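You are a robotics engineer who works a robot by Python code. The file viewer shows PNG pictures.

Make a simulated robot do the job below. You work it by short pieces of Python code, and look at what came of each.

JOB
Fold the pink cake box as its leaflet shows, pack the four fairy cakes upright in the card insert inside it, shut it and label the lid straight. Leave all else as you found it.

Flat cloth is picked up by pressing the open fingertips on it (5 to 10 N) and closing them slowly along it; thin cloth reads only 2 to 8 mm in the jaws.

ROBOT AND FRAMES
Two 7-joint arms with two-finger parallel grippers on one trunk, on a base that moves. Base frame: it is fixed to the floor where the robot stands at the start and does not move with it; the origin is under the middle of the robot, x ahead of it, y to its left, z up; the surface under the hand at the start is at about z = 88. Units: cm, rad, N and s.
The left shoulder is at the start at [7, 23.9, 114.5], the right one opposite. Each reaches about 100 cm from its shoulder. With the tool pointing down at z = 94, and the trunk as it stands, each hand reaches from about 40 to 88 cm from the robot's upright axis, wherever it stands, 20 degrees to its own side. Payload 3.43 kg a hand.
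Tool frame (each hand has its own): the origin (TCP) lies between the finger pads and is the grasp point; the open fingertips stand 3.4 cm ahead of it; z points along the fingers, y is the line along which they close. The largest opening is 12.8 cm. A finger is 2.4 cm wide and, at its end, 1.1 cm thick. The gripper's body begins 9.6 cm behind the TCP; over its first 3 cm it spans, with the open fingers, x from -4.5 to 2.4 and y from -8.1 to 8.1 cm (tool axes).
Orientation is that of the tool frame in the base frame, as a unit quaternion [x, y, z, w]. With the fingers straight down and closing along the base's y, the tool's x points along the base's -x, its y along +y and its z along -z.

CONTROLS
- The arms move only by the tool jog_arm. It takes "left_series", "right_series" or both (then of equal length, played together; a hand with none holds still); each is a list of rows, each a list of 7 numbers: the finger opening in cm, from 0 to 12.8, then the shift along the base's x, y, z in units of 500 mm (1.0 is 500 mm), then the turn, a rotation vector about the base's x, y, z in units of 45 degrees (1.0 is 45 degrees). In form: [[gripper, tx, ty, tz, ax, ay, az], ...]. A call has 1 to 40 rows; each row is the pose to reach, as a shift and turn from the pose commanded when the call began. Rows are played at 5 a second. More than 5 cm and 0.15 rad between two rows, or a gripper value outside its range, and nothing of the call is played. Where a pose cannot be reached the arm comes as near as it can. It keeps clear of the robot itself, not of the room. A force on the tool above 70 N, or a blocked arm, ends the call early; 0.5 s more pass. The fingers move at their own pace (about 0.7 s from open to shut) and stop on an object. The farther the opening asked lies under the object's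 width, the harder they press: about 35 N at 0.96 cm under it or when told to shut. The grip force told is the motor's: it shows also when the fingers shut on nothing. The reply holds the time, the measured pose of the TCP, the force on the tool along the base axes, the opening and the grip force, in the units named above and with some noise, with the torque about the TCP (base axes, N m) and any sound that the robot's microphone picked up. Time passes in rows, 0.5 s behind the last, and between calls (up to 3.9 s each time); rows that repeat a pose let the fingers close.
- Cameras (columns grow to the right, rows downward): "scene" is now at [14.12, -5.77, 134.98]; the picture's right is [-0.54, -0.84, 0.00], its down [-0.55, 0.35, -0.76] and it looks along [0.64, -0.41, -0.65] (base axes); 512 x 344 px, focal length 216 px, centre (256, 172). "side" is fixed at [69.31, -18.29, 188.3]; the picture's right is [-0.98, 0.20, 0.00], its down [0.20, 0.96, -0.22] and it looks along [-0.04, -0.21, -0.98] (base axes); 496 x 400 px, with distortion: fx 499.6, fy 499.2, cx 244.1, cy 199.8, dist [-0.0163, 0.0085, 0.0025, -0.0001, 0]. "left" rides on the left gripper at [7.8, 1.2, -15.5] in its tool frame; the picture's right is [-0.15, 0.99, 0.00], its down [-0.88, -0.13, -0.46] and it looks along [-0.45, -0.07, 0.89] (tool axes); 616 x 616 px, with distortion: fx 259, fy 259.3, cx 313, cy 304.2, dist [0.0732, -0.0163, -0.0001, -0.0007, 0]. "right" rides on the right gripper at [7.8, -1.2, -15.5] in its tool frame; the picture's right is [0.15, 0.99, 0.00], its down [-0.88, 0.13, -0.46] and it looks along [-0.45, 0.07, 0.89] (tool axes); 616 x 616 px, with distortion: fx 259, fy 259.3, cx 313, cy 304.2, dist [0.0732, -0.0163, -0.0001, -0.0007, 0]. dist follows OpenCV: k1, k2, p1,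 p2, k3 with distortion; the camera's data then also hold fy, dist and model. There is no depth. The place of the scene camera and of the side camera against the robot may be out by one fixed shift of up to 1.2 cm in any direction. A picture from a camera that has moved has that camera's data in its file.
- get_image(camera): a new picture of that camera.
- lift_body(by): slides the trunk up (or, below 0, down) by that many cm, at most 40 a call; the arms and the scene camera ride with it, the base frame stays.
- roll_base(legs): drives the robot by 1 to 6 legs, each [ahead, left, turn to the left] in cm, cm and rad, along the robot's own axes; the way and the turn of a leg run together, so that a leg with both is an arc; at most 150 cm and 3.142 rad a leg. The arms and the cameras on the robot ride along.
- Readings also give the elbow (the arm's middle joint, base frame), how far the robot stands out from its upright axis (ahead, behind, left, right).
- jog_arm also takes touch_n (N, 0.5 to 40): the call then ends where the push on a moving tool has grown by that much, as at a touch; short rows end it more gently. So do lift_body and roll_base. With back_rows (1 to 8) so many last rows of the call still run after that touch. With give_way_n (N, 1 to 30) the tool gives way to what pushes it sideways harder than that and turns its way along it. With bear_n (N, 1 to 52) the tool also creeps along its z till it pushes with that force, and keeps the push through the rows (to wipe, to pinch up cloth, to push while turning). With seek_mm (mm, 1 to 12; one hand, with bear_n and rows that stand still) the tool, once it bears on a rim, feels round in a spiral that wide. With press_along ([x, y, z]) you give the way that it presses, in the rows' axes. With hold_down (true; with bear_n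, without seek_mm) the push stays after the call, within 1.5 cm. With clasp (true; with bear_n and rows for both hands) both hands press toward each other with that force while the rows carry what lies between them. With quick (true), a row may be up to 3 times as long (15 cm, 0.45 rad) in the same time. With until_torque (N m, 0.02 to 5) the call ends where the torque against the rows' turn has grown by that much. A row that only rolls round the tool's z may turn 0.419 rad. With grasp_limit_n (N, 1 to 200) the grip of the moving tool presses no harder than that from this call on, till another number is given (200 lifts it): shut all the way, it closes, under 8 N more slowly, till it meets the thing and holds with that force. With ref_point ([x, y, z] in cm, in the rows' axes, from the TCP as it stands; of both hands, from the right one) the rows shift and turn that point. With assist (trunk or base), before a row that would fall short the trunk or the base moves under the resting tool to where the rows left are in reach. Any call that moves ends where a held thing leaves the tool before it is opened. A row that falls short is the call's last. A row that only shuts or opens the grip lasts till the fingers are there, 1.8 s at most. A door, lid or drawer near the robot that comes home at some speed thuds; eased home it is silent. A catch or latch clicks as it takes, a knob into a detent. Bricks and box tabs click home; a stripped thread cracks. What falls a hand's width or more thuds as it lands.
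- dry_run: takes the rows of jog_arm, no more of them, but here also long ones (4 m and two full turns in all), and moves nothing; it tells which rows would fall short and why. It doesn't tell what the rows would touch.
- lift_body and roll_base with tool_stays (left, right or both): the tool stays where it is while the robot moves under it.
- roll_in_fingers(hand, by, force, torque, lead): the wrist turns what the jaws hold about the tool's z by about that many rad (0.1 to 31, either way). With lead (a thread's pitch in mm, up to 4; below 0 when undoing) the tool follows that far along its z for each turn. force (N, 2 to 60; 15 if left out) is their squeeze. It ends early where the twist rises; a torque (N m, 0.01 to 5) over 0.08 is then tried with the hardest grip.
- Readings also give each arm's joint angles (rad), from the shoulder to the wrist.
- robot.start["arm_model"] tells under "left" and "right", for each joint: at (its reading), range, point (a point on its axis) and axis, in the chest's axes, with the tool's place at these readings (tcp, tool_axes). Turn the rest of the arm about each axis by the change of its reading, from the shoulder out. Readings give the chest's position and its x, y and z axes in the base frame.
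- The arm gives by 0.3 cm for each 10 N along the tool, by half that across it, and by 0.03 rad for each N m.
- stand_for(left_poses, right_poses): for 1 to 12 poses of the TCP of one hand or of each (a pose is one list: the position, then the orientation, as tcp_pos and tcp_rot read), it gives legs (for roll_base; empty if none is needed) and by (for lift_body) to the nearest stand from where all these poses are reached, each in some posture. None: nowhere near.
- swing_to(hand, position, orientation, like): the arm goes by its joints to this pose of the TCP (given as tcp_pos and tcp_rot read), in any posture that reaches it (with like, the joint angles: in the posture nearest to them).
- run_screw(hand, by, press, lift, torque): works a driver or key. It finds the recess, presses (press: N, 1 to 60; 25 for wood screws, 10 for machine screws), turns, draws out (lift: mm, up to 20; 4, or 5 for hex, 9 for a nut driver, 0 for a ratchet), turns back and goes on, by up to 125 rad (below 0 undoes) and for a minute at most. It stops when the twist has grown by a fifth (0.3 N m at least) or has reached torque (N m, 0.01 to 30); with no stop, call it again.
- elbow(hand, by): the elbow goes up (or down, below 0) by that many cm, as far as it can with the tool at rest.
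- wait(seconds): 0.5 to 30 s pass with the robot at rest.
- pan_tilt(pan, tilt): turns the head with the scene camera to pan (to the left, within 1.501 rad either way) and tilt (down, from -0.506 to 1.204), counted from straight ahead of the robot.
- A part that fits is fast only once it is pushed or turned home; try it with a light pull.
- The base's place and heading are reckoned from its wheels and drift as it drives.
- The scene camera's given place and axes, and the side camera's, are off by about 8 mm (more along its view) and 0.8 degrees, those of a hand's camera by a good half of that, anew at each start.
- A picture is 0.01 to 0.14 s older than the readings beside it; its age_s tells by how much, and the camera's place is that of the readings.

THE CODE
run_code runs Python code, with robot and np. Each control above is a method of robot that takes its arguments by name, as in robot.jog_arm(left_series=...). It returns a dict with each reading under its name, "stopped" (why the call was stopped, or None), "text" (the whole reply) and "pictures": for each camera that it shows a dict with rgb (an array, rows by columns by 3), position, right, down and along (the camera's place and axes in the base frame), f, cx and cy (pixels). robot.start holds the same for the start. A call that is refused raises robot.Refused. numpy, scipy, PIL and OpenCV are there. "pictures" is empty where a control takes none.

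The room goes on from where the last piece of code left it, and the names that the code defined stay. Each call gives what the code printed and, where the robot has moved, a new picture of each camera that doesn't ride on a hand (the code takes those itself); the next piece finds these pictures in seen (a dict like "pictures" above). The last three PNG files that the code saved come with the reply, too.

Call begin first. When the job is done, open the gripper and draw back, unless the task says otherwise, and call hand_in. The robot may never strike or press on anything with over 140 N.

Request:
begin()

```text
The code runs in /workdir/runs/start0.
time: 0.0
left_tcp_pos: [61.84, -7.06, 112.7]
left_tcp_rot: [-0.001, 1.0, 0.001, -0.001]
left_wrist_force: [0.5, -0.4, -0.4]
left_moment: [-0.01, 0.01, 0.02]
left_opening: 12.81
left_grasp_force: 0.1
left_joint angles: [1.719, 0.007, -1.152, 1.243, 1.58, -2.012, 1.269]
left_elbow: [49.03, 21.19, 122.07]
right_tcp_pos: [39.64, -43.8, 102.86]
right_tcp_rot: [-0.001, 1.0, 0.0, -0.001]
right_wrist_force: [-0.1, 0.0, 0.6]
right_moment: [0.0, 0.01, 0.02]
right_opening: 12.8
right_grasp_force: 0.0
right_joint angles: [1.093, 1.349, -0.614, 2.255, -1.333, 2.011, -2.234]
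right_elbow: [18.29, -65.23, 111.61]
trunk travel left (down, up): [-62.5, 31.5]
robot x, y, heading: [0.14, -0.02, 0.002]
stands out: [66.9, 29.9, 30.7, 73.7]
chest position: [0.38, -0.23, 114.45]
chest axes: [[1.0, 0.0, -0.0037], [0.0, 1.0, 0.0022], [0.0037, -0.0022, 1.0]]
head pan, tilt: [-0.565, 0.7]
at 0 s; pictures: scene, side
```

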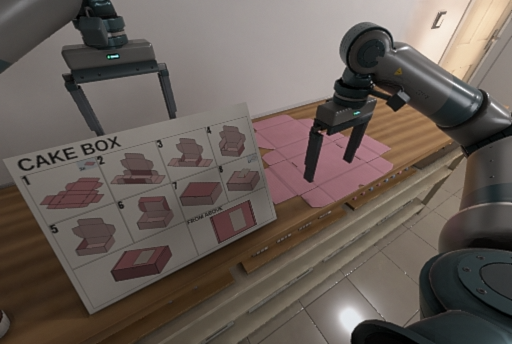

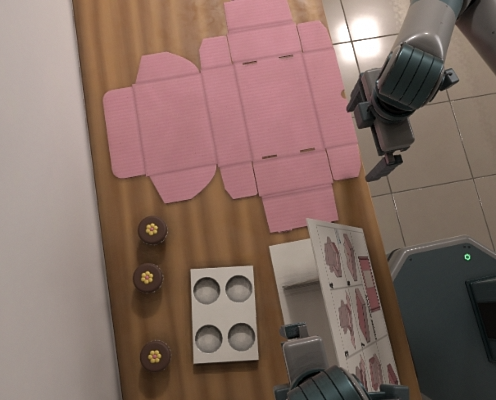

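```python
from PIL import Image
import numpy as np, cv2, os, json
print(os.getcwd())
def save(p,name,scale=1,crop=None):
    im=Image.fromarray(p['rgb'] if isinstance(p,dict) else p)
    if crop: im=im.crop(crop)
    if scale!=1: im=im.resize((int(im.width*scale),int(im.height*scale)),Image.LANCZOS)
    im.save(name)
print(robot.start.keys())
print(robot.start['arm_model'])
r=robot.get_image(camera='left'); print(r.keys()); print(r['text'])
L=r['pictures']['left']; print({k:v for k,v in L.items() if k!='rgb'})
R=robot.get_image(camera='right')['pictures']['right']
S=robot.get_image(camera='scene')['pictures']['scene']
save(L,'l.png',1.5); save(R,'r.png',1.5); save(S,'s.png',4,(0,90,290,320))
```

```text
/workdir/runs/start0
dict_keys(['stopped', 'text', 'time', 'left_tcp_pos', 'left_tcp_rot', 'left_wrist_force', 'left_moment', 'left_opening', 'left_grasp_force', 'left_joint angles', 'left_elbow', 'right_tcp_pos', 'right_tcp_rot', 'right_wrist_force', 'right_moment', 'right_opening', 'right_grasp_force', 'right_joint angles', 'right_elbow', 'trunk travel left (down, up)', 'robot x, y, heading', 'stands out', 'chest position', 'chest axes', 'head pan, tilt', 'pictures', 'arm_model'])
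{'left': {'at': [1.71897, 0.00646, -1.15244, 1.24215, 1.579, -2.01236, 1.26851], 'range': [[-1.15192, 2.96706], [-0.40143, 2.56563], [-2.56563, 2.56563], [0.03491, 2.51327], [-2.86234, 2.86234], [-2.00713, 2.00713], [-3.00197, 3.00197]], 'point': [[6.58, 16.58, 0.03], [6.58, 24.19, 0.01], [19.28, 24.28, 1.95], [48.74, 21.5, 7.81], [54.72, 13.2, 12.5], [60.82, -6.52, 22.38], [60.86, -6.54, 16.88]], 'axis': [[0.0, -1.0, 0.0022], [-0.1513, 0.0021, 0.9885], [-0.9885, -0.0068, -0.1513], [0.1408, -0.4082, -0.902], [-0.2664, 0.8618, -0.4316], [-0.9546, -0.2977, -0.0053], [-0.0065, 0.003, 1.0]], 'slides': [False, False, False, False, False, False, False], 'tcp': [60.97, -6.59, -1.22], 'tool_axes': [[-1.0, 0.0, -0.0065], [0.0, 1.0, -0.003], [0.0065, -0.003, -1.0]]}, 'right': {'at': [1.09258, 1.34931, -0.61453, 2.25479, -1.33256, 2.00975, -2.23315], 'range': [[-1.15192, 2.96706], [-0.40143, 2.56563], [-2.56563, 2.56563], [0.03491, 2.51327], [-2.86234, 2.86234], [-2.00713, 2.00713], [-3.00197, 3.00197]], 'point': [[6.58, -16.08, 0.1], [6.58, -23.7, 0.11], [9.09, -36.24, -1.15], [17.8, -65.08, -2.57], [26.06, -59.58, 2.74], [38.73, -43.2, 12.49], [38.76, -43.22, 6.99]], 'axis': [[0.0, -1.0, 0.0022], [-0.457, -0.0019, -0.8895], [0.1953, -0.9758, -0.0983], [-0.4456, -0.1775, 0.8775], [0.5537, 0.7156, 0.4259], [-0.7888, 0.6147, -0.0073], [0.0064, -0.0037, -1.0]], 'slides': [False, False, False, False, False, False, False], 'tcp': [38.88, -43.29, -11.11], 'tool_axes': [[-1.0, -0.0004, -0.0064], [-0.0004, 1.0, -0.0037], [0.0064, -0.0037, -1.0]]}}
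dict_keys(['stopped', 'text', 'taken', 'pictures'])
taken
{'position': array([ 54.21,  -6.05, 128.17]), 'right': array([1.454e-01, 9.893e-01, 9.000e-04]), 'down': array([ 0.881 , -0.1299,  0.4551]), 'along': array([ 0.4504, -0.0653, -0.8904]), 'f': 259.0, 'cx': 313.0, 'cy': 304.2, 'fy': 259.3, 'dist': array([ 0.0732, -0.0163, -0.0001, -0.0007,  0.    ]), 'model': 'radial', 'age_s': 0.032}
at 0 s; pictures: l.png, r.png, s.png
```

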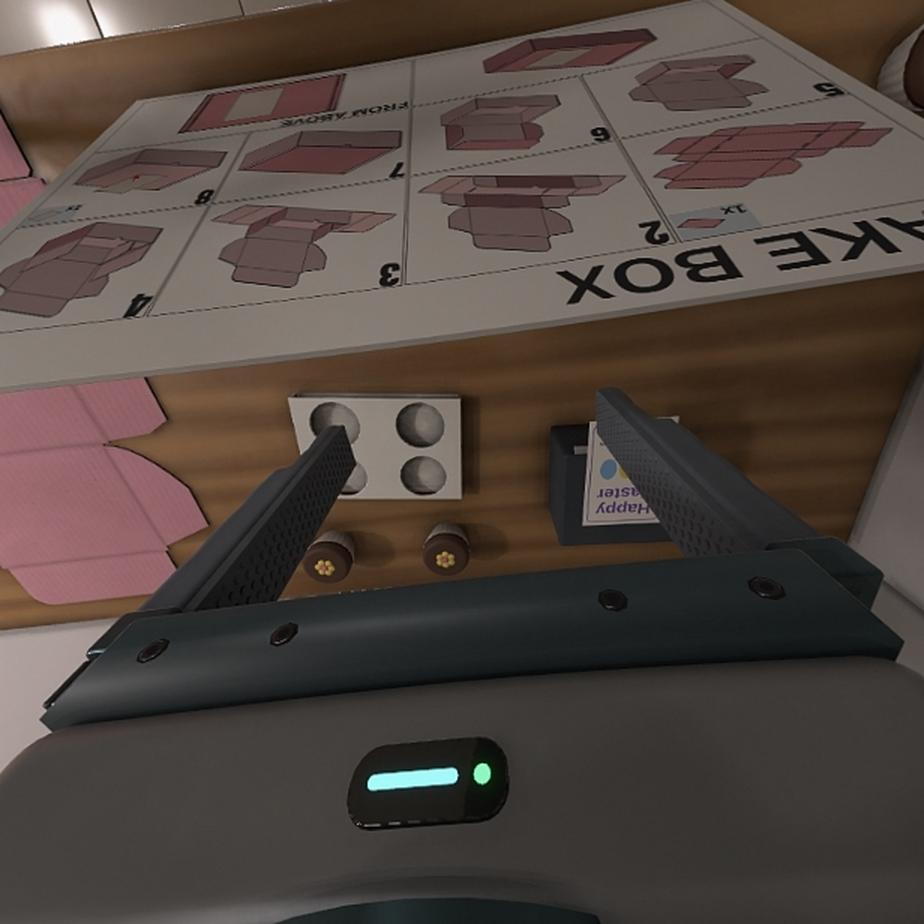

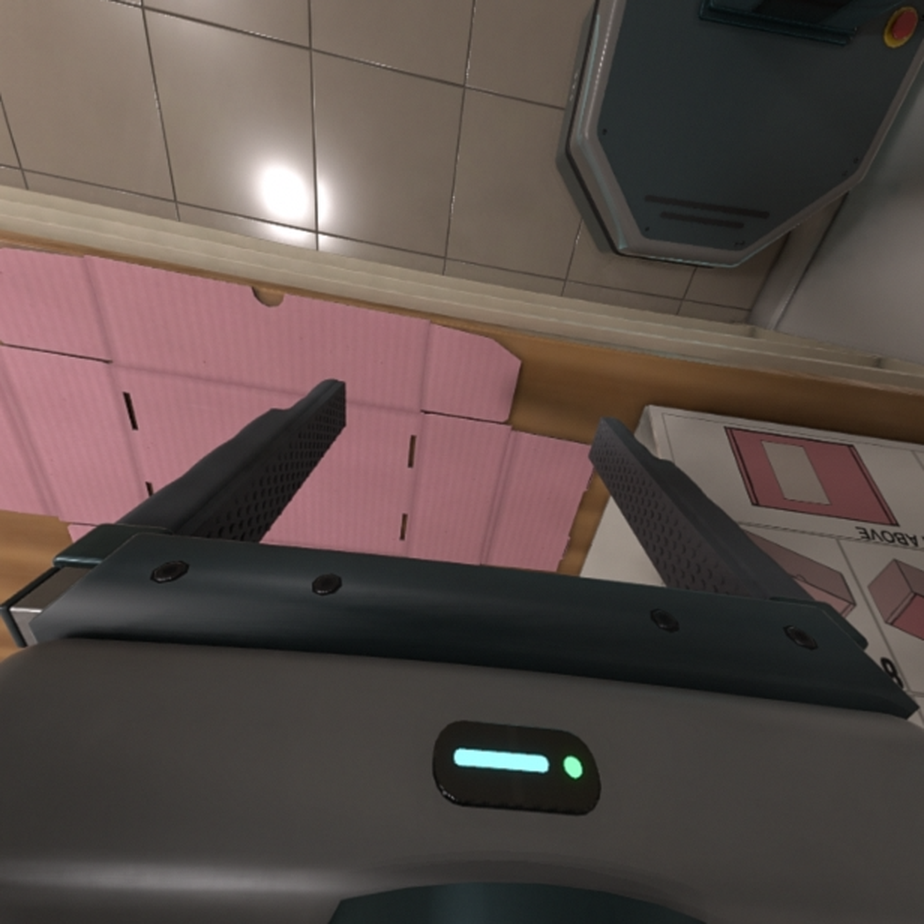

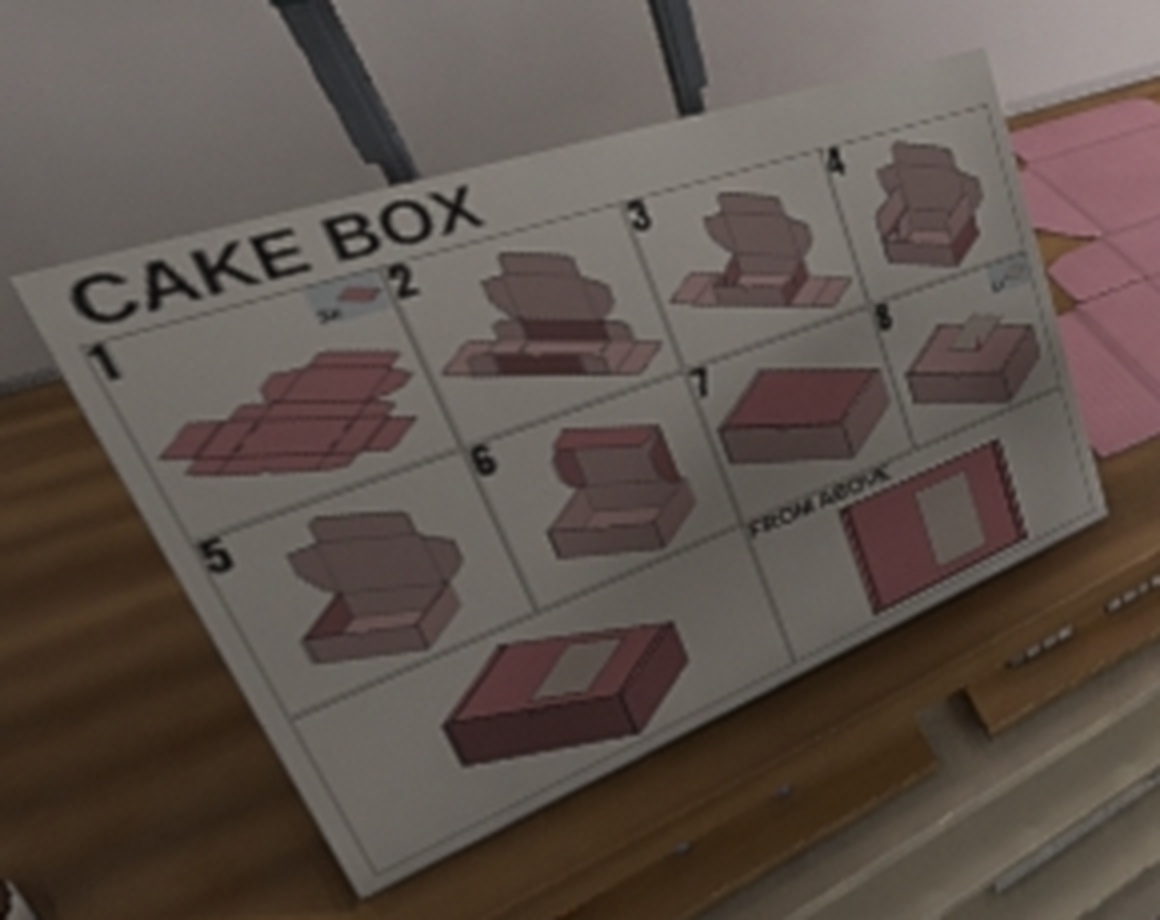

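```python
from scipy.spatial.transform import Rotation as Rot
def cam_K(c):
    return np.array([[c['f'],0,c['cx']],[0,c.get('fy',c['f']),c['cy']],[0,0,1.]]), np.array(c.get('dist',np.zeros(5)),float)
def ray(c,u,v):
    K,d=cam_K(c)
    n=cv2.undistortPoints(np.array([[[u,v]]],float),K,d)[0,0]
    r=n[0]*np.array(c['right'])+n[1]*np.array(c['down'])+np.array(c['along'])
    return r/np.linalg.norm(r)
def onz(c,u,v,z=88):
    r=ray(c,u,v); p=np.array(c['position'],float); return p+r*(z-p[2])/r[2]
def proj(c,P):
    P=np.atleast_2d(np.array(P,float))-np.array(c['position'])
    X=np.stack([P@np.array(c['right']),P@np.array(c['down']),P@np.array(c['along'])],1)
    K,d=cam_K(c)
    x=X[:,0]/X[:,2]; y=X[:,1]/X[:,2]; r2=x*x+y*y
    rad=1+d[0]*r2+d[1]*r2**2+d[4]*r2**3
    xd=x*rad+2*d[2]*x*y+d[3]*(r2+2*x*x); yd=y*rad+d[2]*(r2+2*y*y)+2*d[3]*x*y
    out=np.stack([K[0,0]*xd+K[0,2],K[1,1]*yd+K[1,2]],1)
    out[(X[:,2]<=0.1)|(r2>4)]=np.nan
    return out
def tri(obs):
    A=np.zeros((3,3)); b=np.zeros(3)
    for c,u,v in obs:
        r=ray(c,u,v); M=np.eye(3)-np.outer(r,r); A+=M; b+=M@np.array(c['position'])
    p=np.linalg.solve(A,b)
    return p,[float(np.linalg.norm(np.cross(p-np.array(c['position']),ray(c,u,v)))) for c,u,v in obs]
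def img(cam): return robot.get_image(camera=cam)['pictures'][cam]
def ortho(c,x0,x1,y0,y1,z=88,s=12,grid=5,name=None,gain=1.0):
    # picture: up=+x, left=+y
    H=int((x1-x0)*s); W=int((y1-y0)*s)
    xs=x1-(np.arange(H)+.5)/s; ys=y1-(np.arange(W)+.5)/s
    X,Y=np.meshgrid(xs,ys,indexing='ij')
    uv=proj(c,np.stack([X.ravel(),Y.ravel(),np.full(X.size,z)],1)).reshape(H,W,2).astype(np.float32)
    uv=np.nan_to_num(uv,nan=-10)
    o=cv2.remap(c['rgb'],uv[...,0],uv[...,1],cv2.INTER_CUBIC)
    o=np.clip(o*float(gain),0,255).astype(np.uint8)
    if grid:
        ov=o.copy()
        for x in np.arange(np.ceil(x0/grid)*grid,x1,grid):
            r=int((x1-x)*s); cv2.line(ov,(0,r),(W,r),(0,255,255),1)
        for y in np.arange(np.ceil(y0/grid)*grid,y1,grid):
            r=int((y1-y)*s); cv2.line(ov,(r,0),(r,H),(0,255,255),1)
        o=cv2.addWeighted(o,0.75,ov,0.25,0)
        for x in np.arange(np.ceil(x0/grid)*grid,x1,grid):
            cv2.putText(o,'%g'%x,(2,int((x1-x)*s)-2),0,0.4,(255,255,0),1)
        for y in np.arange(np.ceil(y0/grid)*grid,y1,grid):
            cv2.putText(o,'%g'%y,(int((y1-y)*s)+2,12),0,0.4,(255,255,0),1)
    if name: Image.fromarray(o).save(name)
    return o
D=img('side')
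ortho(D,25,105,-85,5,name='o.png')
r=robot.pan_tilt(pan=0.2,tilt=0.7); print(r['text'])
save(img('scene'),'s.png',2)
r=robot.pan_tilt(pan=0.9,tilt=0.6)
save(img('scene'),'s2.png',2)
```

```text
time: 1.5
left_tcp_pos: [61.81, -7.08, 112.7]
left_tcp_rot: [-0.001, 1.0, 0.001, -0.001]
left_wrist_force: [-0.8, 0.8, 0.0]
left_moment: [-0.02, 0.03, -0.03]
left_opening: 12.81
left_grasp_force: 0.1
left_joint angles: [1.719, 0.005, -1.152, 1.241, 1.58, -2.014, 1.269]
left_elbow: [49.03, 21.19, 122.07]
right_tcp_pos: [39.57, -43.76, 102.83]
right_tcp_rot: [-0.001, 1.0, 0.001, -0.001]
right_wrist_force: [0.0, -0.4, 1.1]
right_moment: [-0.01, -0.04, 0.01]
right_opening: 12.8
right_grasp_force: 0.0
right_joint angles: [1.091, 1.351, -0.614, 2.255, -1.332, 2.009, -2.234]
right_elbow: [17.84, -65.49, 111.93]
trunk travel left (down, up): [-62.5, 31.5]
robot x, y, heading: [0.14, -0.02, 0.002]
stands out: [66.8, 29.9, 30.7, 73.7]
chest position: [0.38, -0.23, 114.45]
chest axes: [[1.0, 0.0, -0.0037], [0.0, 1.0, 0.0021], [0.0037, -0.0021, 1.0]]
head pan, tilt: [0.201, 0.7]
at 3 s; pictures: scene, side, o.png, s.png, s2.png
```

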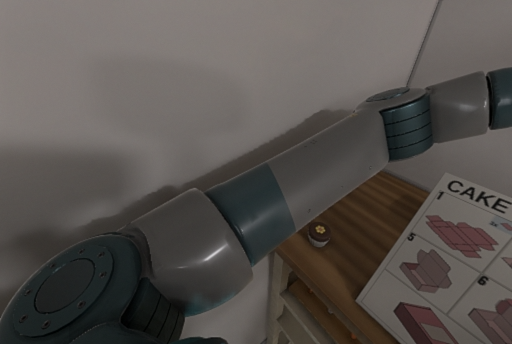

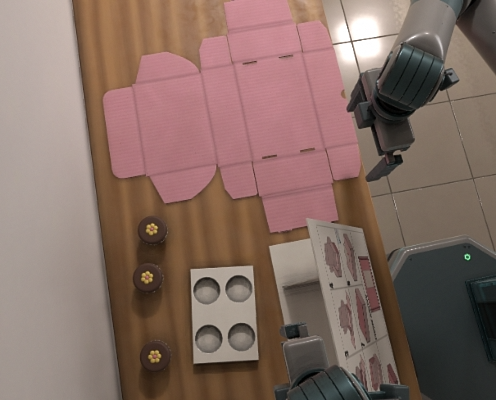

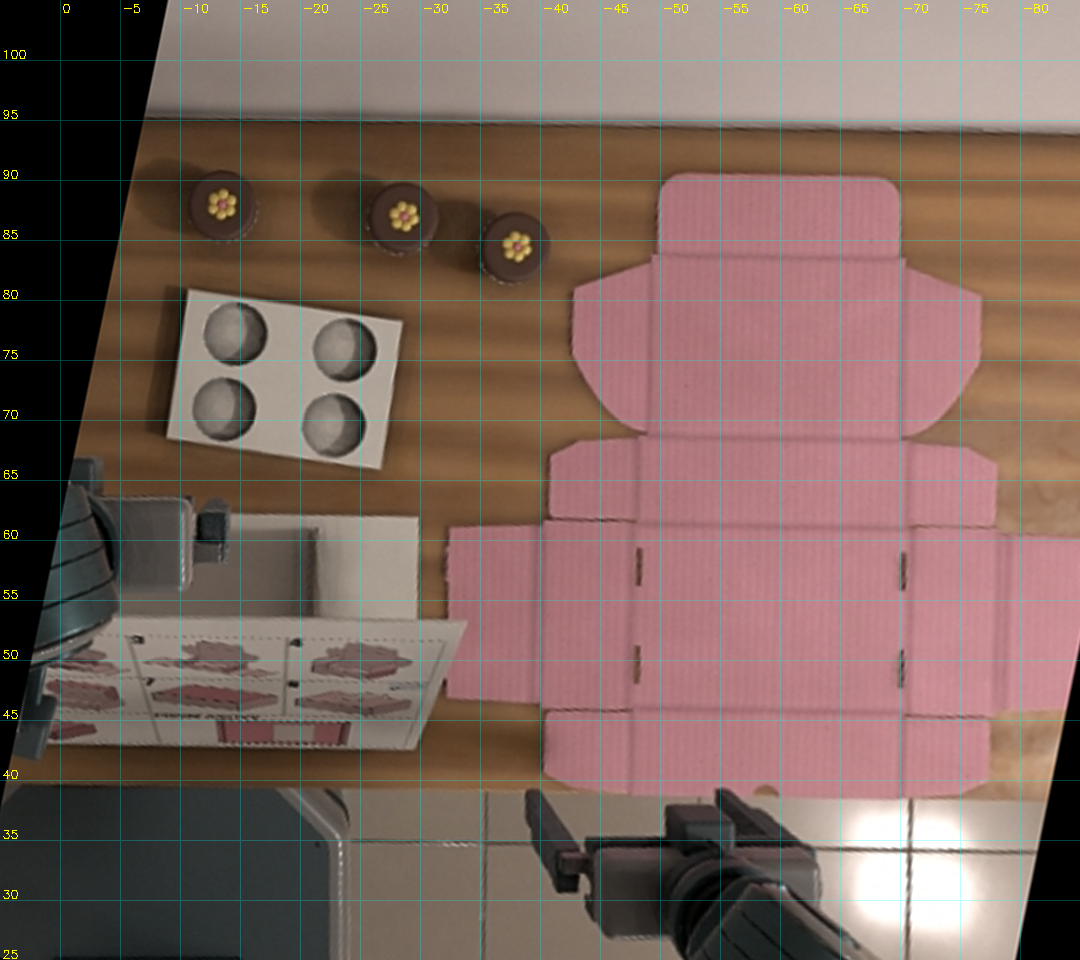

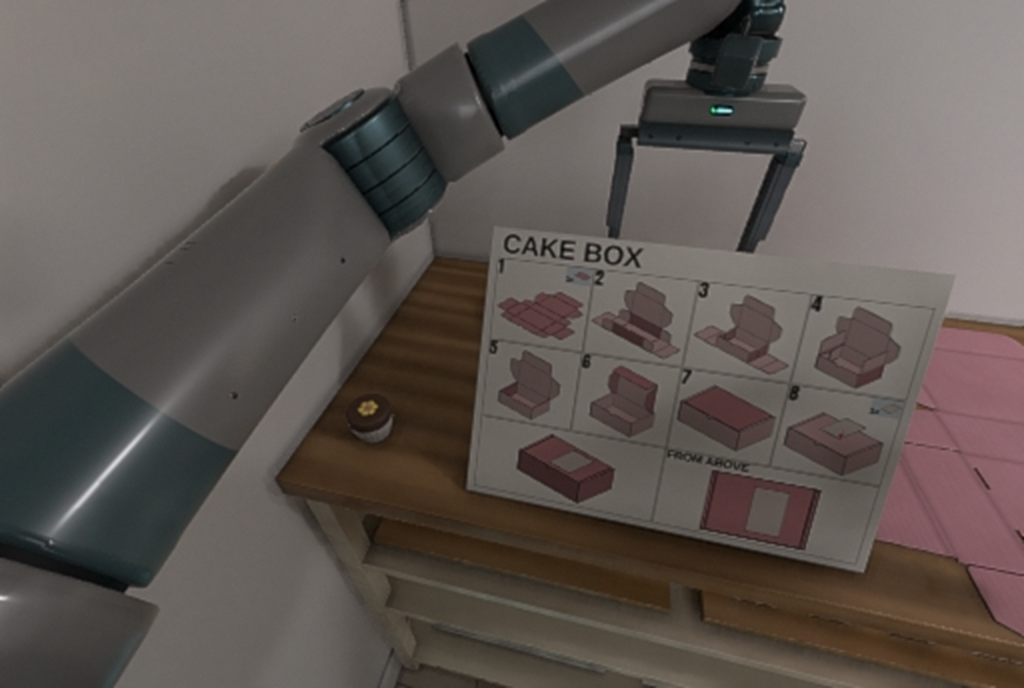

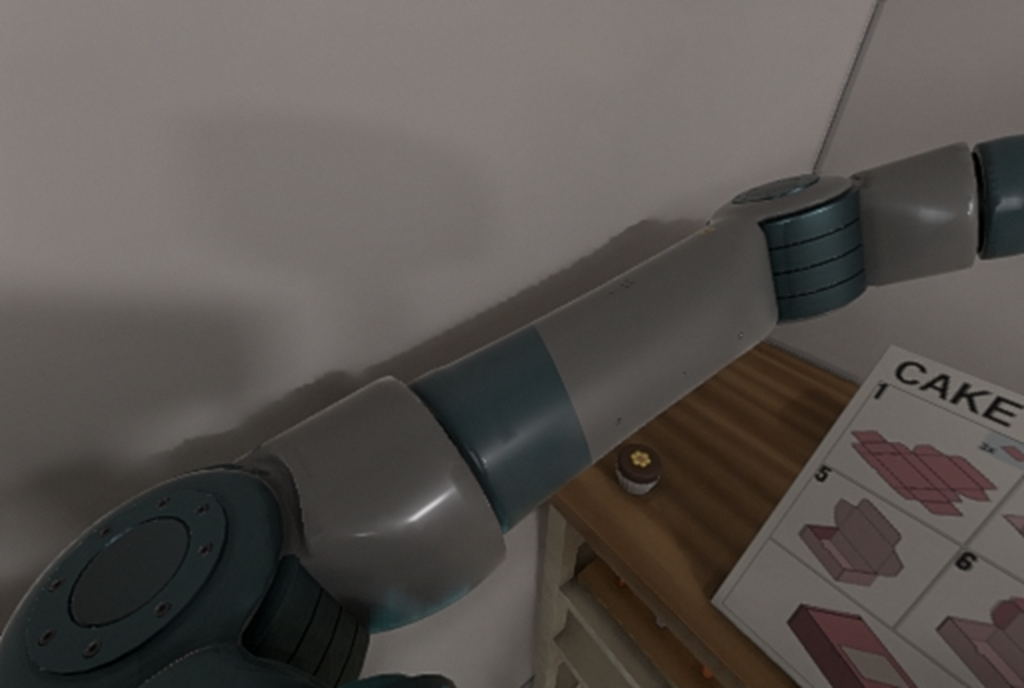

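```python
ST={'r':r}
def upd(r):
    if 'left_tcp_pos' in r: ST['r']=r
    return r
def P(h): return np.array(ST['r'][h+'_tcp_pos'],float)
def Q(h): return Rot.from_quat(ST['r'][h+'_tcp_rot'])
def F(h): return np.array(ST['r'][h+'_wrist_force'],float)
def brief(r=None):
    r=r or ST['r']
    print('t',r['time'],'stopped:',r['stopped'])
    for h in ('left','right'):
        M=Rot.from_quat(r[h+'_tcp_rot']).as_matrix()
        print(' ',h,'p',np.round(r[h+'_tcp_pos'],2),'z',np.round(M[:,2],2),'y',np.round(M[:,1],2),'F',np.round(r[h+'_wrist_force'],1),'op',r[h+'_opening'],'g',r[h+'_grasp_force'],'elb',np.round(r[h+'_elbow']),'q',np.round(r[h+'_joint angles'],2))
    known=('time','left_','right_','trunk','robot x','stands out','chest','head pan')
    for l in r['text'].split('\n'):
        if not l.startswith(known): print('  !',l)
def ori(z,y):
    z=np.array(z,float); z/=np.linalg.norm(z); y=np.array(y,float); y-=z*(y@z); y/=np.linalg.norm(y)
    return Rot.from_matrix(np.stack([np.cross(y,z),y,z],1))
DOWN=ori([0,0,-1],[0,1,0])
np.set_printoptions(suppress=True,linewidth=200,precision=3)
r=upd(robot.pan_tilt(pan=-0.2,tilt=0.7)); brief()
S=img('scene'); save(S,'s.png',2)
print({k:v for k,v in S.items() if k!='rgb'})
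for a in [(0.0,-0.1,0.1)]:
    d=robot.dry_run(right_series=[[12.8,-0.2,0,0.3,0,0,0]]); print(d)
```

```text
t 4.7 stopped: None
  left p [ 61.81  -7.07 112.7 ] z [-0.  0. -1.] y [-0.  1.  0.] F [-0.5 -0.1  0.4] op 12.81 g 0.1 elb [ 49.  21. 122.] q [ 1.72  0.   -1.15  1.24  1.58 -2.01  1.27]
  right p [ 39.58 -43.76 102.83] z [-0.  0. -1.] y [-0.  1.  0.] F [-0.4  0.7  1.1] op 12.8 g 0.0 elb [ 18. -65. 112.] q [ 1.09  1.35 -0.61  2.26 -1.33  2.01 -2.23]
{'position': array([ 15.52,  -2.33, 135.  ]), 'right': array([-0.2  , -0.98 , -0.001]), 'down': array([-0.633,  0.13 , -0.763]), 'along': array([ 0.748, -0.151, -0.646]), 'f': 215.8, 'cx': 256.0, 'cy': 172.0, 'age_s': 0.022}
{'stopped': None, 'text': 'right hand would fall short: row 1 (row 1: joint 1, 6 at its end (1 is at the shoulder); short by 1.6 cm and 0.0 rad; another posture of the arm reaches the last pose; with assist the robot looks for a place from which the rows are in reach)', 'right hand would fall short': 'row 1 (row 1: joint 1, 6 at its end (1 is at the shoulder); short by 1.6 cm and 0.0 rad; another posture of the arm reaches the last pose; with assist the robot looks for a place from which the rows are in reach)', 'pictures': {}}
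at 5 s; pictures: scene, side, s.png
```

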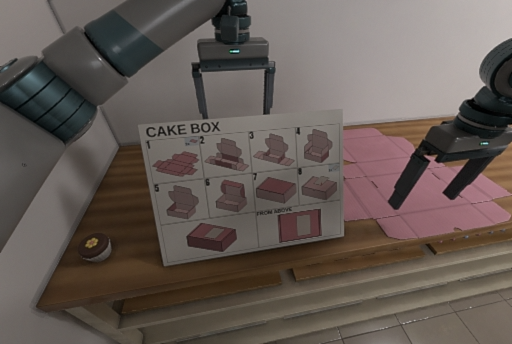

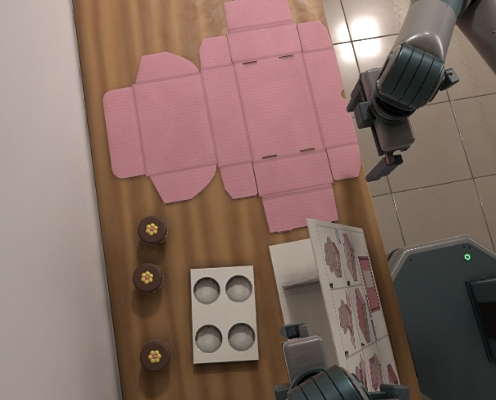

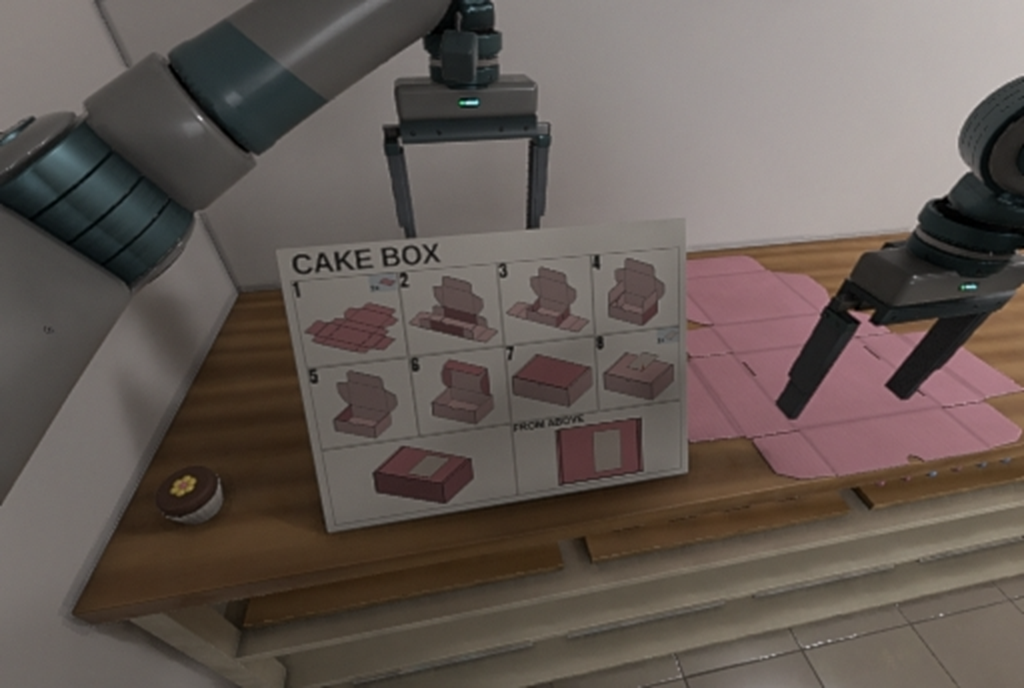

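```python
AM=robot.start['arm_model']
def chest(r=None):
    r=r or ST['r']; return np.array(r['chest position'],float), np.array(r['chest axes'],float).T
def fk_local(h,q):
    m=AM[h]; R=np.eye(3); t=np.zeros(3); pts=[]; axs=[]
    for i in range(7):
        a=np.array(m['axis'][i]); a=a/np.linalg.norm(a); p=np.array(m['point'][i])
        pts.append(R@p+t); axs.append(R@a)
        Ri=Rot.from_rotvec(a*(q[i]-m['at'][i])).as_matrix()
        t=R@(p-Ri@p)+t; R=R@Ri
    U,_,Vt=np.linalg.svd(np.array(m['tool_axes']).T)
    return R@np.array(m['tcp'])+t, R@(U@Vt), np.array(pts), np.array(axs)
def fk(h,q,ch=None):
    c,C=ch or chest(); p,R,pts,axs=fk_local(h,q)
    return C@p+c, C@R, pts@C.T+c, axs@C.T
def ik(h,p,rot,q0,ch=None,it=150,margin=0.05):
    rg=np.array(AM[h]['range']); q=np.array(q0,float); Rt=rot.as_matrix()
    for k in range(it):
        pp,R,pts,axs=fk(h,q,ch)
        e=np.r_[(np.array(p)-pp)/30,Rot.from_matrix(Rt@R.T).as_rotvec()]
        if np.linalg.norm(e)<1e-3: break
        J=np.r_[np.cross(axs,pp-pts).T/30,axs.T]
        act=np.ones(7)
        for _ in range(3):
            Ja=J*act
            dq=Ja.T@np.linalg.solve(Ja@Ja.T+0.003*np.eye(6),e)
            bad=((q<=rg[:,0]+margin+1e-6)&(dq<0))|((q>=rg[:,1]-margin-1e-6)&(dq>0))
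            if not bad.any(): break
            act[bad]=0
        n=np.abs(dq).max()
        if n>0.3: dq*=0.3/n
        q=np.clip(q+dq,rg[:,0]+margin,rg[:,1]-margin)
    return q,np.linalg.norm(e)
def J(h): return np.array(ST['r'][h+'_joint angles'])
for h in ('left','right'):
    p,R,pts,_=fk(h,J(h)); print(p,P(h),pts)
# leaflet corners: scene and side
print('top right',tri([(S,686/2,218/2),(D,307,218)]))
print('bottom right',onz(S,688/2,473/2),'bottom left',onz(S,328/2,531/2))
print('cake4',onz(S,185/2,485/2,93), 'bench corner',onz(S,75/2,610/2),onz(S,240/2,293/2))
print('blank corner', onz(S,752/2,437/2), onz(S,912/2,458/2))
```

```text
[ 61.292  -6.858 112.998] [ 61.81  -7.07 112.7 ] [[  6.96   16.35  114.49 ]
 [  6.96   23.96  114.486]
 [ 19.667  24.027 116.38 ]
 [ 49.145  21.192 122.127]
 [ 55.14   12.881 126.778]
 [ 61.272  -6.859 136.599]
 [ 61.281  -6.863 131.098]]
[ 39.174 -43.53  103.083] [ 39.58 -43.76 102.83] [[  6.96  -16.31  114.492]
 [  6.96  -23.93  114.486]
 [  9.445 -36.472 113.196]
 [ 18.103 -65.324 111.694]
 [ 26.396 -59.842 116.972]
 [ 39.134 -43.493 126.684]
 [ 39.139 -43.5   121.184]]
top right (array([ 57.015, -30.19 , 114.373]), [0.507526583252168, 0.5075265832521737])
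bottom right [ 41.165 -29.846  88.   ] bottom left [42.425 13.202 88.   ]
cake4 [48.037 27.412 93.   ] bench corner [39.125 36.481 88.   ] [95.837 35.826 88.   ]
blank corner [ 44.513 -41.043  88.   ] [ 37.425 -59.084  88.   ]
at 5 s; pictures: none, as the robot has not moved
```

```python
r=upd(robot.lift_body(by=20)); brief()
r=upd(robot.pan_tilt(pan=-1.3,tilt=0.8))
save(img('scene'),'s.png',2)
L=img('left'); save(L,'l.png',1.5)
R=img('right'); save(R,'r.png',1.5)
```

```text
t 7.9 stopped: None
  left p [ 61.9   -6.97 132.65] z [-0.  0. -1.] y [-0.  1.  0.] F [ 0.5 -0.1 -0.1] op 12.81 g 0.0 elb [ 49.  21. 142.] q [ 1.72  0.01 -1.15  1.24  1.58 -2.02  1.27]
  right p [ 39.66 -43.77 122.79] z [-0.  0. -1.] y [-0.  1.  0.] F [-0.5  0.1 -0.5] op 12.8 g 0.1 elb [ 18. -65. 132.] q [ 1.09  1.35 -0.61  2.26 -1.33  2.01 -2.23]
at 10 s; pictures: scene, side, s.png, l.png, r.png
```

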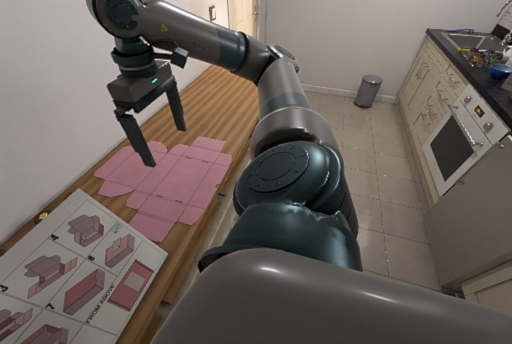

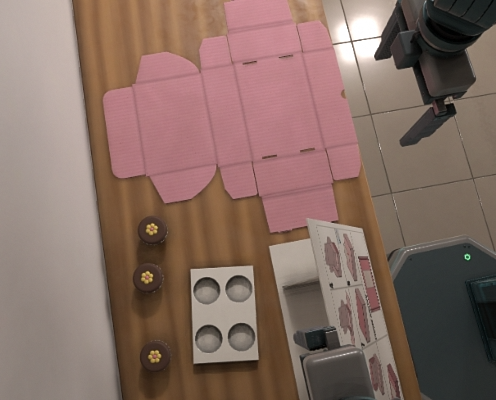

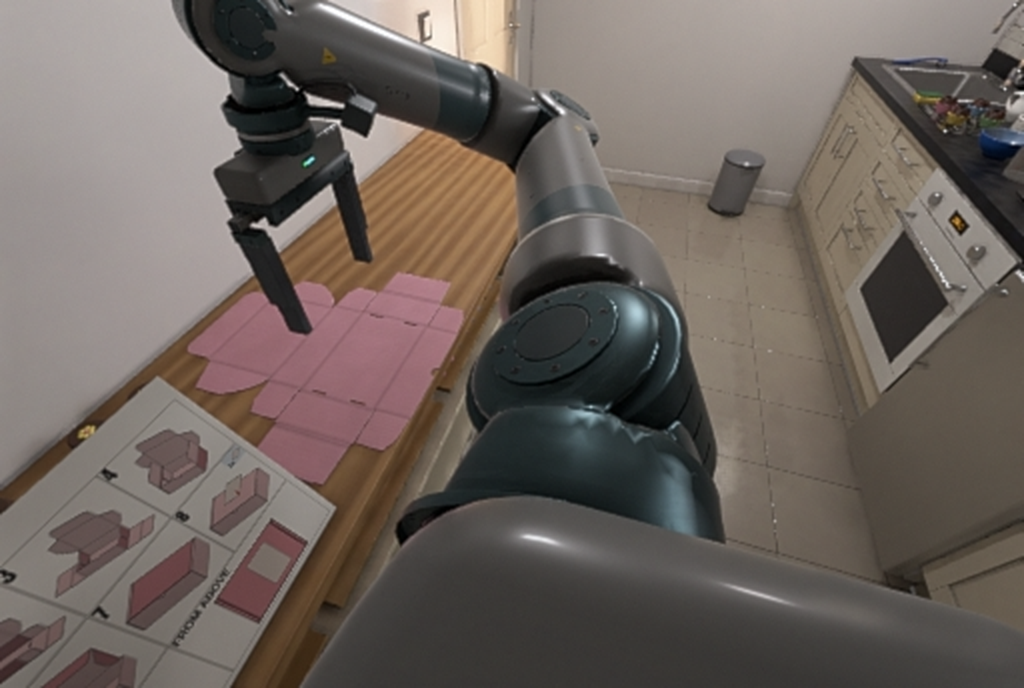

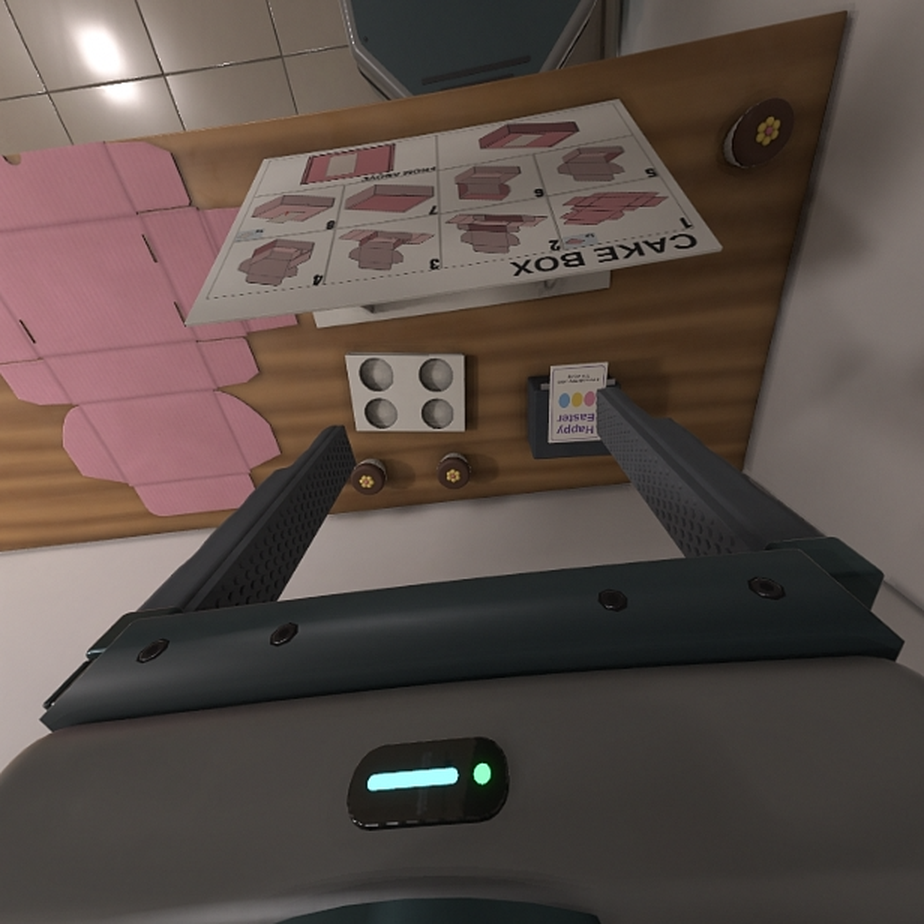

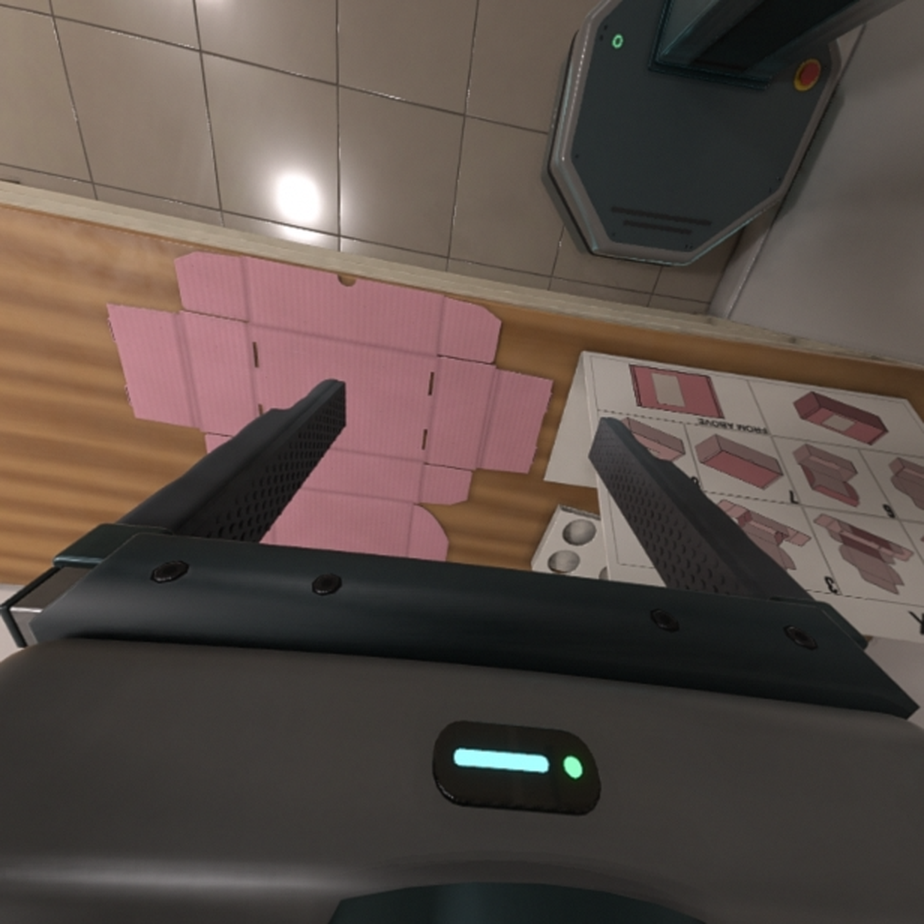

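```python
OP={'left':12.8,'right':12.8}
def rows_for(p0,R0,way,op0,step=2.5,astep=0.1):
    """way: list of (p,R,op) absolute; returns list of absolute (p,R,op)"""
    out=[]; p,R,op=p0,R0,op0
    for w in way:
        p1=p if w[0] is None else np.array(w[0],float); R1=R if w[1] is None else w[1]; op1=op if len(w)<3 or w[2] is None else w[2]
        rv=(R1*R.inv()).as_rotvec()
        n=max(1,int(np.ceil(max(np.linalg.norm(p1-p)/step,np.linalg.norm(rv)/astep)-1e-6)))
        for k in range(1,n+1):
            out.append((p+(p1-p)*k/n,Rot.from_rotvec(rv*k/n)*R,op1))
        p,R,op=p1,R1,op1
    return out
def enc(rows,p0,R0):
    return [[float(o)]+list(map(float,(p-p0)/50))+list(map(float,(R*R0.inv()).as_rotvec()/(np.pi/4))) for p,R,o in rows]
CMD={}
def sync(h=None):
    for k in ([h] if h else ['left','right']): CMD[k]=(P(k),Q(k))
def play(rows,quiet=False,**kw):
    """rows: dict hand-> list of absolute rows"""
    n=max(len(v) for v in rows.values())
    rows={h:v+[v[-1]]*(n-len(v)) for h,v in rows.items()}
    for i in range(0,n,40):
        a={h+'_series':enc(v[i:i+40],*CMD[h]) for h,v in rows.items()}
        r=upd(robot.jog_arm(**a,**kw))
        for h,v in rows.items():
            e=v[i:i+40][-1]; OP[h]=e[2]
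            if r['stopped'] or 'short' in r['text'] or 'bear_n' in kw or 'give_way_n' in kw: sync(h)
            else: CMD[h]=(e[0],e[1])
        if r['stopped'] or 'short' in r['text']: break
    if not quiet: brief()
    return r
def path(h,way,step=2.5,astep=0.1,quiet=False,**kw):
    return play({h:rows_for(*CMD[h],way,OP[h],step,astep)},quiet,**kw)
def go(h,p=None,R=None,op=None,step=2.5,astep=0.1,quiet=False,**kw):
    return path(h,[(p,R,op)],step,astep,quiet,**kw)
def rel(h,d,op=None,step=2.5,quiet=False,**kw):
    return go(h,CMD[h][0]+np.array(d,float),None,op,step,quiet=quiet,**kw)
def dry(h,way):
    rows=rows_for(*CMD[h],way,OP[h],1000,100)
    return robot.dry_run(**{h+'_series':enc(rows,*CMD[h])})['text']
def swing(h,p,R,like=None):
    kw={} if like is None else {'like':list(map(float,like))}
    r=upd(robot.swing_to(hand=h,position=list(map(float,p)),orientation=list(map(float,R.as_quat())),**kw)); sync(h); brief(); return r
r=upd(robot.roll_base(legs=[[0,-55,0]])); brief(); sync()
print(r['robot x, y, heading'])
r=upd(robot.pan_tilt(pan=0,tilt=0.9))
save(img('scene'),'s.png',2)
L=img('left'); save(L,'l.png',1.5)
```

```text
t 12.9 stopped: None
  left p [ 62.36 -61.18 132.79] z [-0.  0. -1.] y [-0.  1.  0.] F [ 0.6 -0.4 -0.2] op 12.81 g 0.1 elb [ 49. -32. 142.] q [ 1.72  0.01 -1.15  1.25  1.58 -2.02  1.27]
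  right p [ 40.22 -97.95 122.8 ] z [-0.  0. -1.] y [0. 1. 0.] F [-0.4 -0.3  0.1] op 12.8 g 0.1 elb [  19. -120.  131.] q [ 1.1   1.34 -0.61  2.26 -1.33  2.01 -2.22]
[0.39, -54.57, 0.002]
at 15 s; pictures: scene, side, s.png, l.png
```

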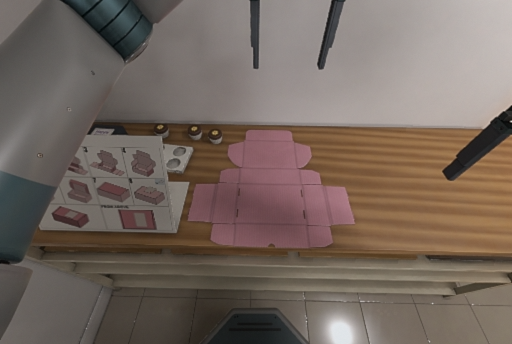

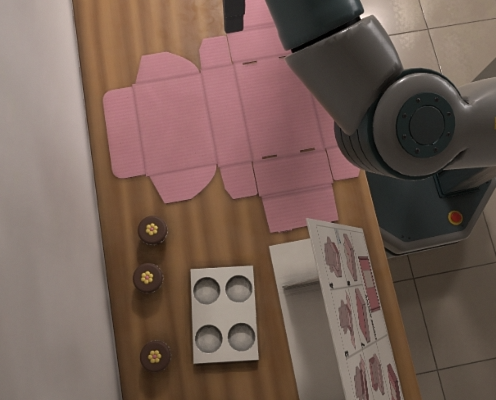

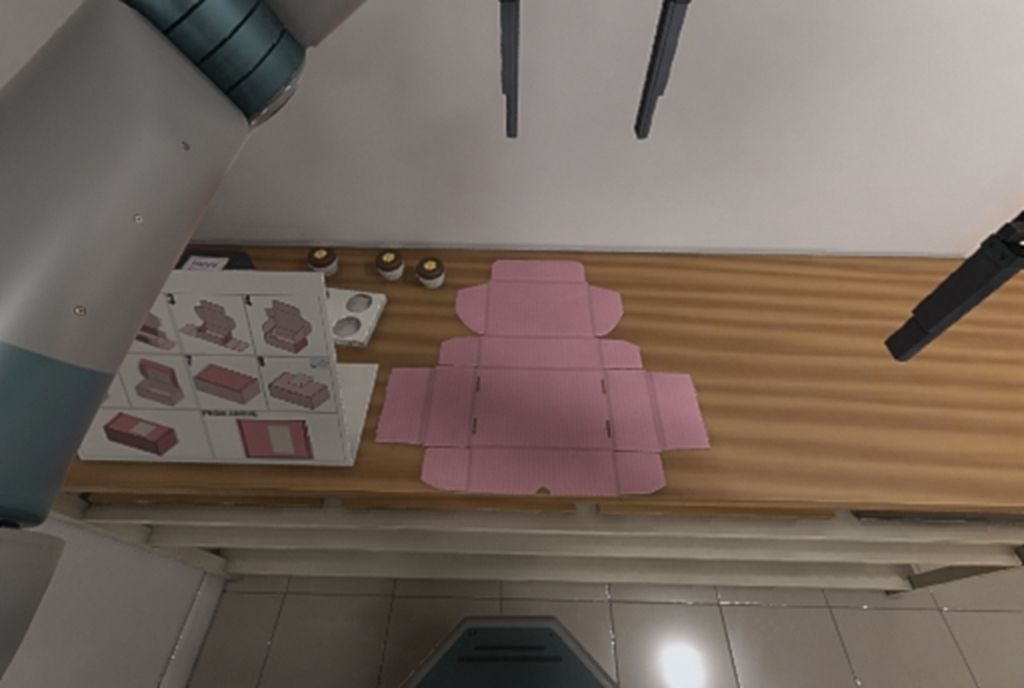

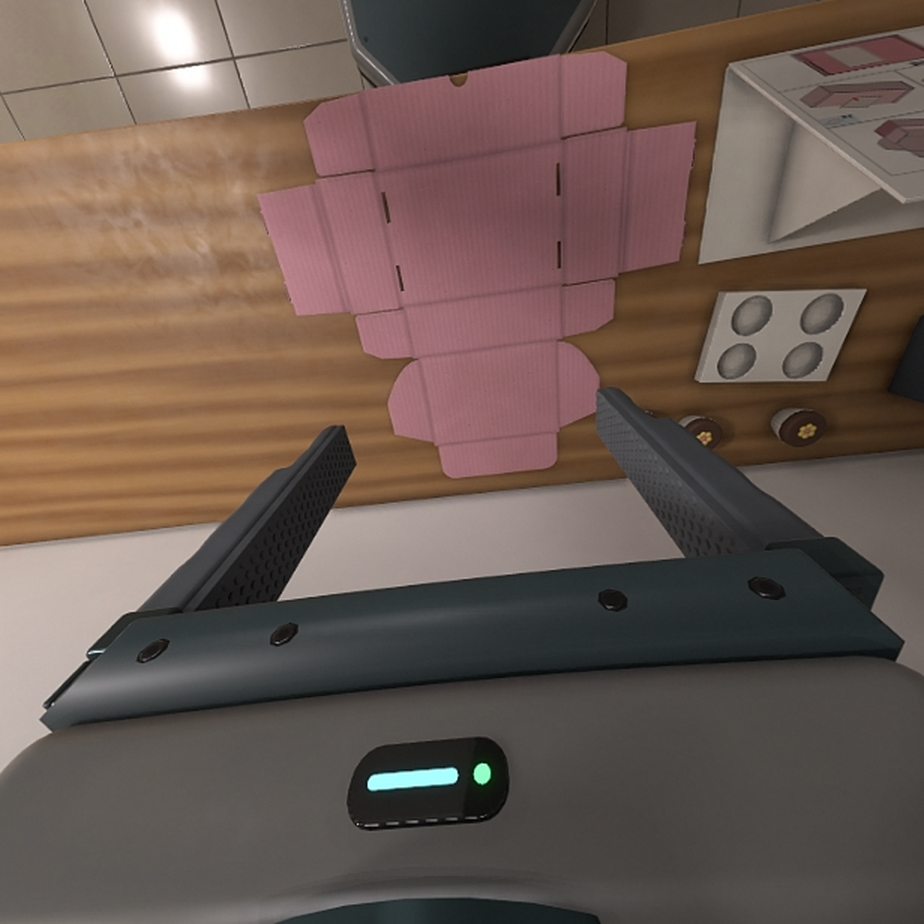

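```python
def ik_all(h,p,R,n=40,ch=None,seed=0):
    rng=np.random.default_rng(seed); rg=np.array(AM[h]['range']); out=[]
    for k in range(n):
        q0=J(h) if k==0 else rng.uniform(rg[:,0],rg[:,1])
        q,e=ik(h,p,R,q0,ch,it=80)
        if e<3e-3:
            m=np.min(np.minimum(q-rg[:,0],rg[:,1]-q)); out.append((m,q,fk(h,q,ch)[2][3]))
    out.sort(key=lambda t:-t[0]); return out
def orix(z,x):
    z=np.array(z,float); z/=np.linalg.norm(z); x=np.array(x,float); x-=z*(x@z); x/=np.linalg.norm(x)
    return Rot.from_matrix(np.stack([x,np.cross(z,x),z],1))
Rv=orix([0.95,0.15,-0.3],[0,0,1])
for m,q,e in ik_all('left',[39,-10,104],Rv)[:10]: print(round(m,2),q,e)
print(J('left'))
```

```text
[ 1.717  0.005 -1.15   1.243  1.578 -2.016  1.269]
at 15 s; pictures: none, as the robot has not moved
```

```python
for p,z,x in [([39,-10,106],[0.75,0.2,-0.6],[0,0,1]),([39,-10,104],[0.8,0.45,-0.3],[0,0,1]),([39,-12,112],[0.6,0.1,-0.8],[0,0,1]),([39,-10,108],[0.6,0.1,-0.8],[0,0,-1]),([39,-10,108],[0.8,0.4,-0.5],[0,1,0])]:
    print(p,z,x)
    for m,q,e in ik_all('left',p,orix(z,x),n=25)[:3]: print('  ',round(m,2),q,e)
```

```text
[39, -10, 106] [0.75, 0.2, -0.6] [0, 0, 1]
[39, -10, 104] [0.8, 0.45, -0.3] [0, 0, 1]
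[39, -12, 112] [0.6, 0.1, -0.8] [0, 0, 1]
[39, -10, 108] [0.6, 0.1, -0.8] [0, 0, -1]
[39, -10, 108] [0.8, 0.4, -0.5] [0, 1, 0]
at 15 s; pictures: none, as the robot has not moved
```

```python
print(chest(), fk('left',J('left'))[0],P('left'))
print(ik('left',P('left'),Q('left'),J('left')))
print(ik('left',[55,-50,100],DOWN,J('left')))
print(ik('left',[39,-10,106],orix([0.75,0.2,-0.6],[0,0,1]),J('left')))
print(ST['r']['text'])
```

```text
(array([  0.81, -54.3 , 134.48]), array([[ 1.   , -0.002,  0.004],
       [ 0.002,  1.   , -0.002],
       [-0.004,  0.002,  1.   ]])) [ 61.705 -60.805 132.982] [ 62.34 -60.94 132.71]
(array([ 1.757,  0.013, -1.23 ,  1.213,  1.634, -1.957,  1.248]), np.float64(1.3280875520699428e-05))
(array([ 1.193,  0.367, -1.367,  1.814,  1.241, -1.711,  1.386]), np.float64(0.0004782414556348584))
(array([ 0.665,  1.705, -1.506,  2.463, -0.246, -0.877, -1.227]), np.float64(0.24328817276245082))
time: 14.8
left_tcp_pos: [62.34, -60.94, 132.71]
left_tcp_rot: [-0.002, 1.0, 0.001, -0.001]
left_wrist_force: [0.0, -0.2, 0.2]
left_moment: [0.0, -0.02, 0.0]
left_opening: 12.81
left_grasp_force: 0.1
left_joint angles: [1.717, 0.005, -1.15, 1.243, 1.578, -2.016, 1.269]
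left_elbow: [49.51, -32.6, 142.24]
right_tcp_pos: [40.12, -97.7, 122.73]
right_tcp_rot: [0.0, 1.0, 0.001, -0.001]
right_wrist_force: [0.1, -0.5, -0.6]
right_moment: [-0.02, 0.0, -0.01]
right_opening: 12.8
right_grasp_force: 0.1
right_joint angles: [1.091, 1.349, -0.613, 2.255, -1.33, 2.011, -2.232]
right_elbow: [18.73, -119.05, 131.58]
trunk travel left (down, up): [-82.5, 11.5]
robot x, y, heading: [0.2, -54.12, 0.001]
stands out: [66.9, 29.9, 30.6, 73.8]
chest position: [0.81, -54.3, 134.48]
chest axes: [[1.0, 0.0017, -0.0037], [-0.0017, 1.0, 0.0022], [0.0037, -0.0022, 1.0]]
head pan, tilt: [-0.002, 0.901]
at 15 s; pictures: none, as the robot has not moved
```

```python
for p,z,x in [([39,-4,105],[0.85,-0.3,-0.4],[0,0,1]),([39,0,104],[0.9,-0.2,-0.3],[0,0,1])]:
    print(p,z,x)
    for m,q,e in ik_all('left',p,orix(z,x),n=25)[:6]: print('  ',round(m,2),q,e)
```

```text
[39, -4, 105] [0.85, -0.3, -0.4] [0, 0, 1]
   0.28 [-0.177  0.233  1.092  2.229 -1.774  1.589 -0.742] [  1.587 -17.406  93.887]
   0.21 [ 1.911  0.713  2.358  2.229 -1.317 -1.764 -0.182] [ 37.2    -0.287 142.632]
   0.2 [-0.006  0.157  1.202  2.229 -1.84   1.809 -0.795] [  8.267 -20.404  92.681]
   0.18 [ 0.493  1.876 -1.553  2.229  1.542  0.589  2.824] [  2.718  11.734 143.133]
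   0.13 [-0.822  2.155 -0.794  2.229  1.705  1.304  2.87 ] [ 24.746   6.936 147.611]
   0.12 [ 0.057  0.134  1.245  2.229 -1.866  1.887 -0.819] [ 10.771 -21.289  92.615]
[39, 0, 104] [0.9, -0.2, -0.3] [0, 0, 1]
   0.37 [-0.165  0.184  1.154  2.143 -1.764  1.481 -0.835] [  1.795 -19.323  93.308]
   0.37 [-0.716  0.533  0.824  2.144  1.605 -0.714  2.374] [-14.419  -6.291 106.151]
   0.31 [ 0.008  0.121  1.278  2.144 -1.837  1.7   -0.885] [  8.594 -21.833  92.383]
   0.17 [ 0.404  1.83  -1.575  2.144  1.573  0.824  2.837] [  4.19   12.14  141.696]
   0.16 [ 0.13   0.09   1.368  2.143 -1.896  1.848 -0.932] [ 13.478 -23.054  92.589]
   0.16 [-0.996  0.763  0.73   2.143 -1.299  0.324 -0.891] [-16.105   1.043 116.476]
at 15 s; pictures: none, as the robot has not moved
```

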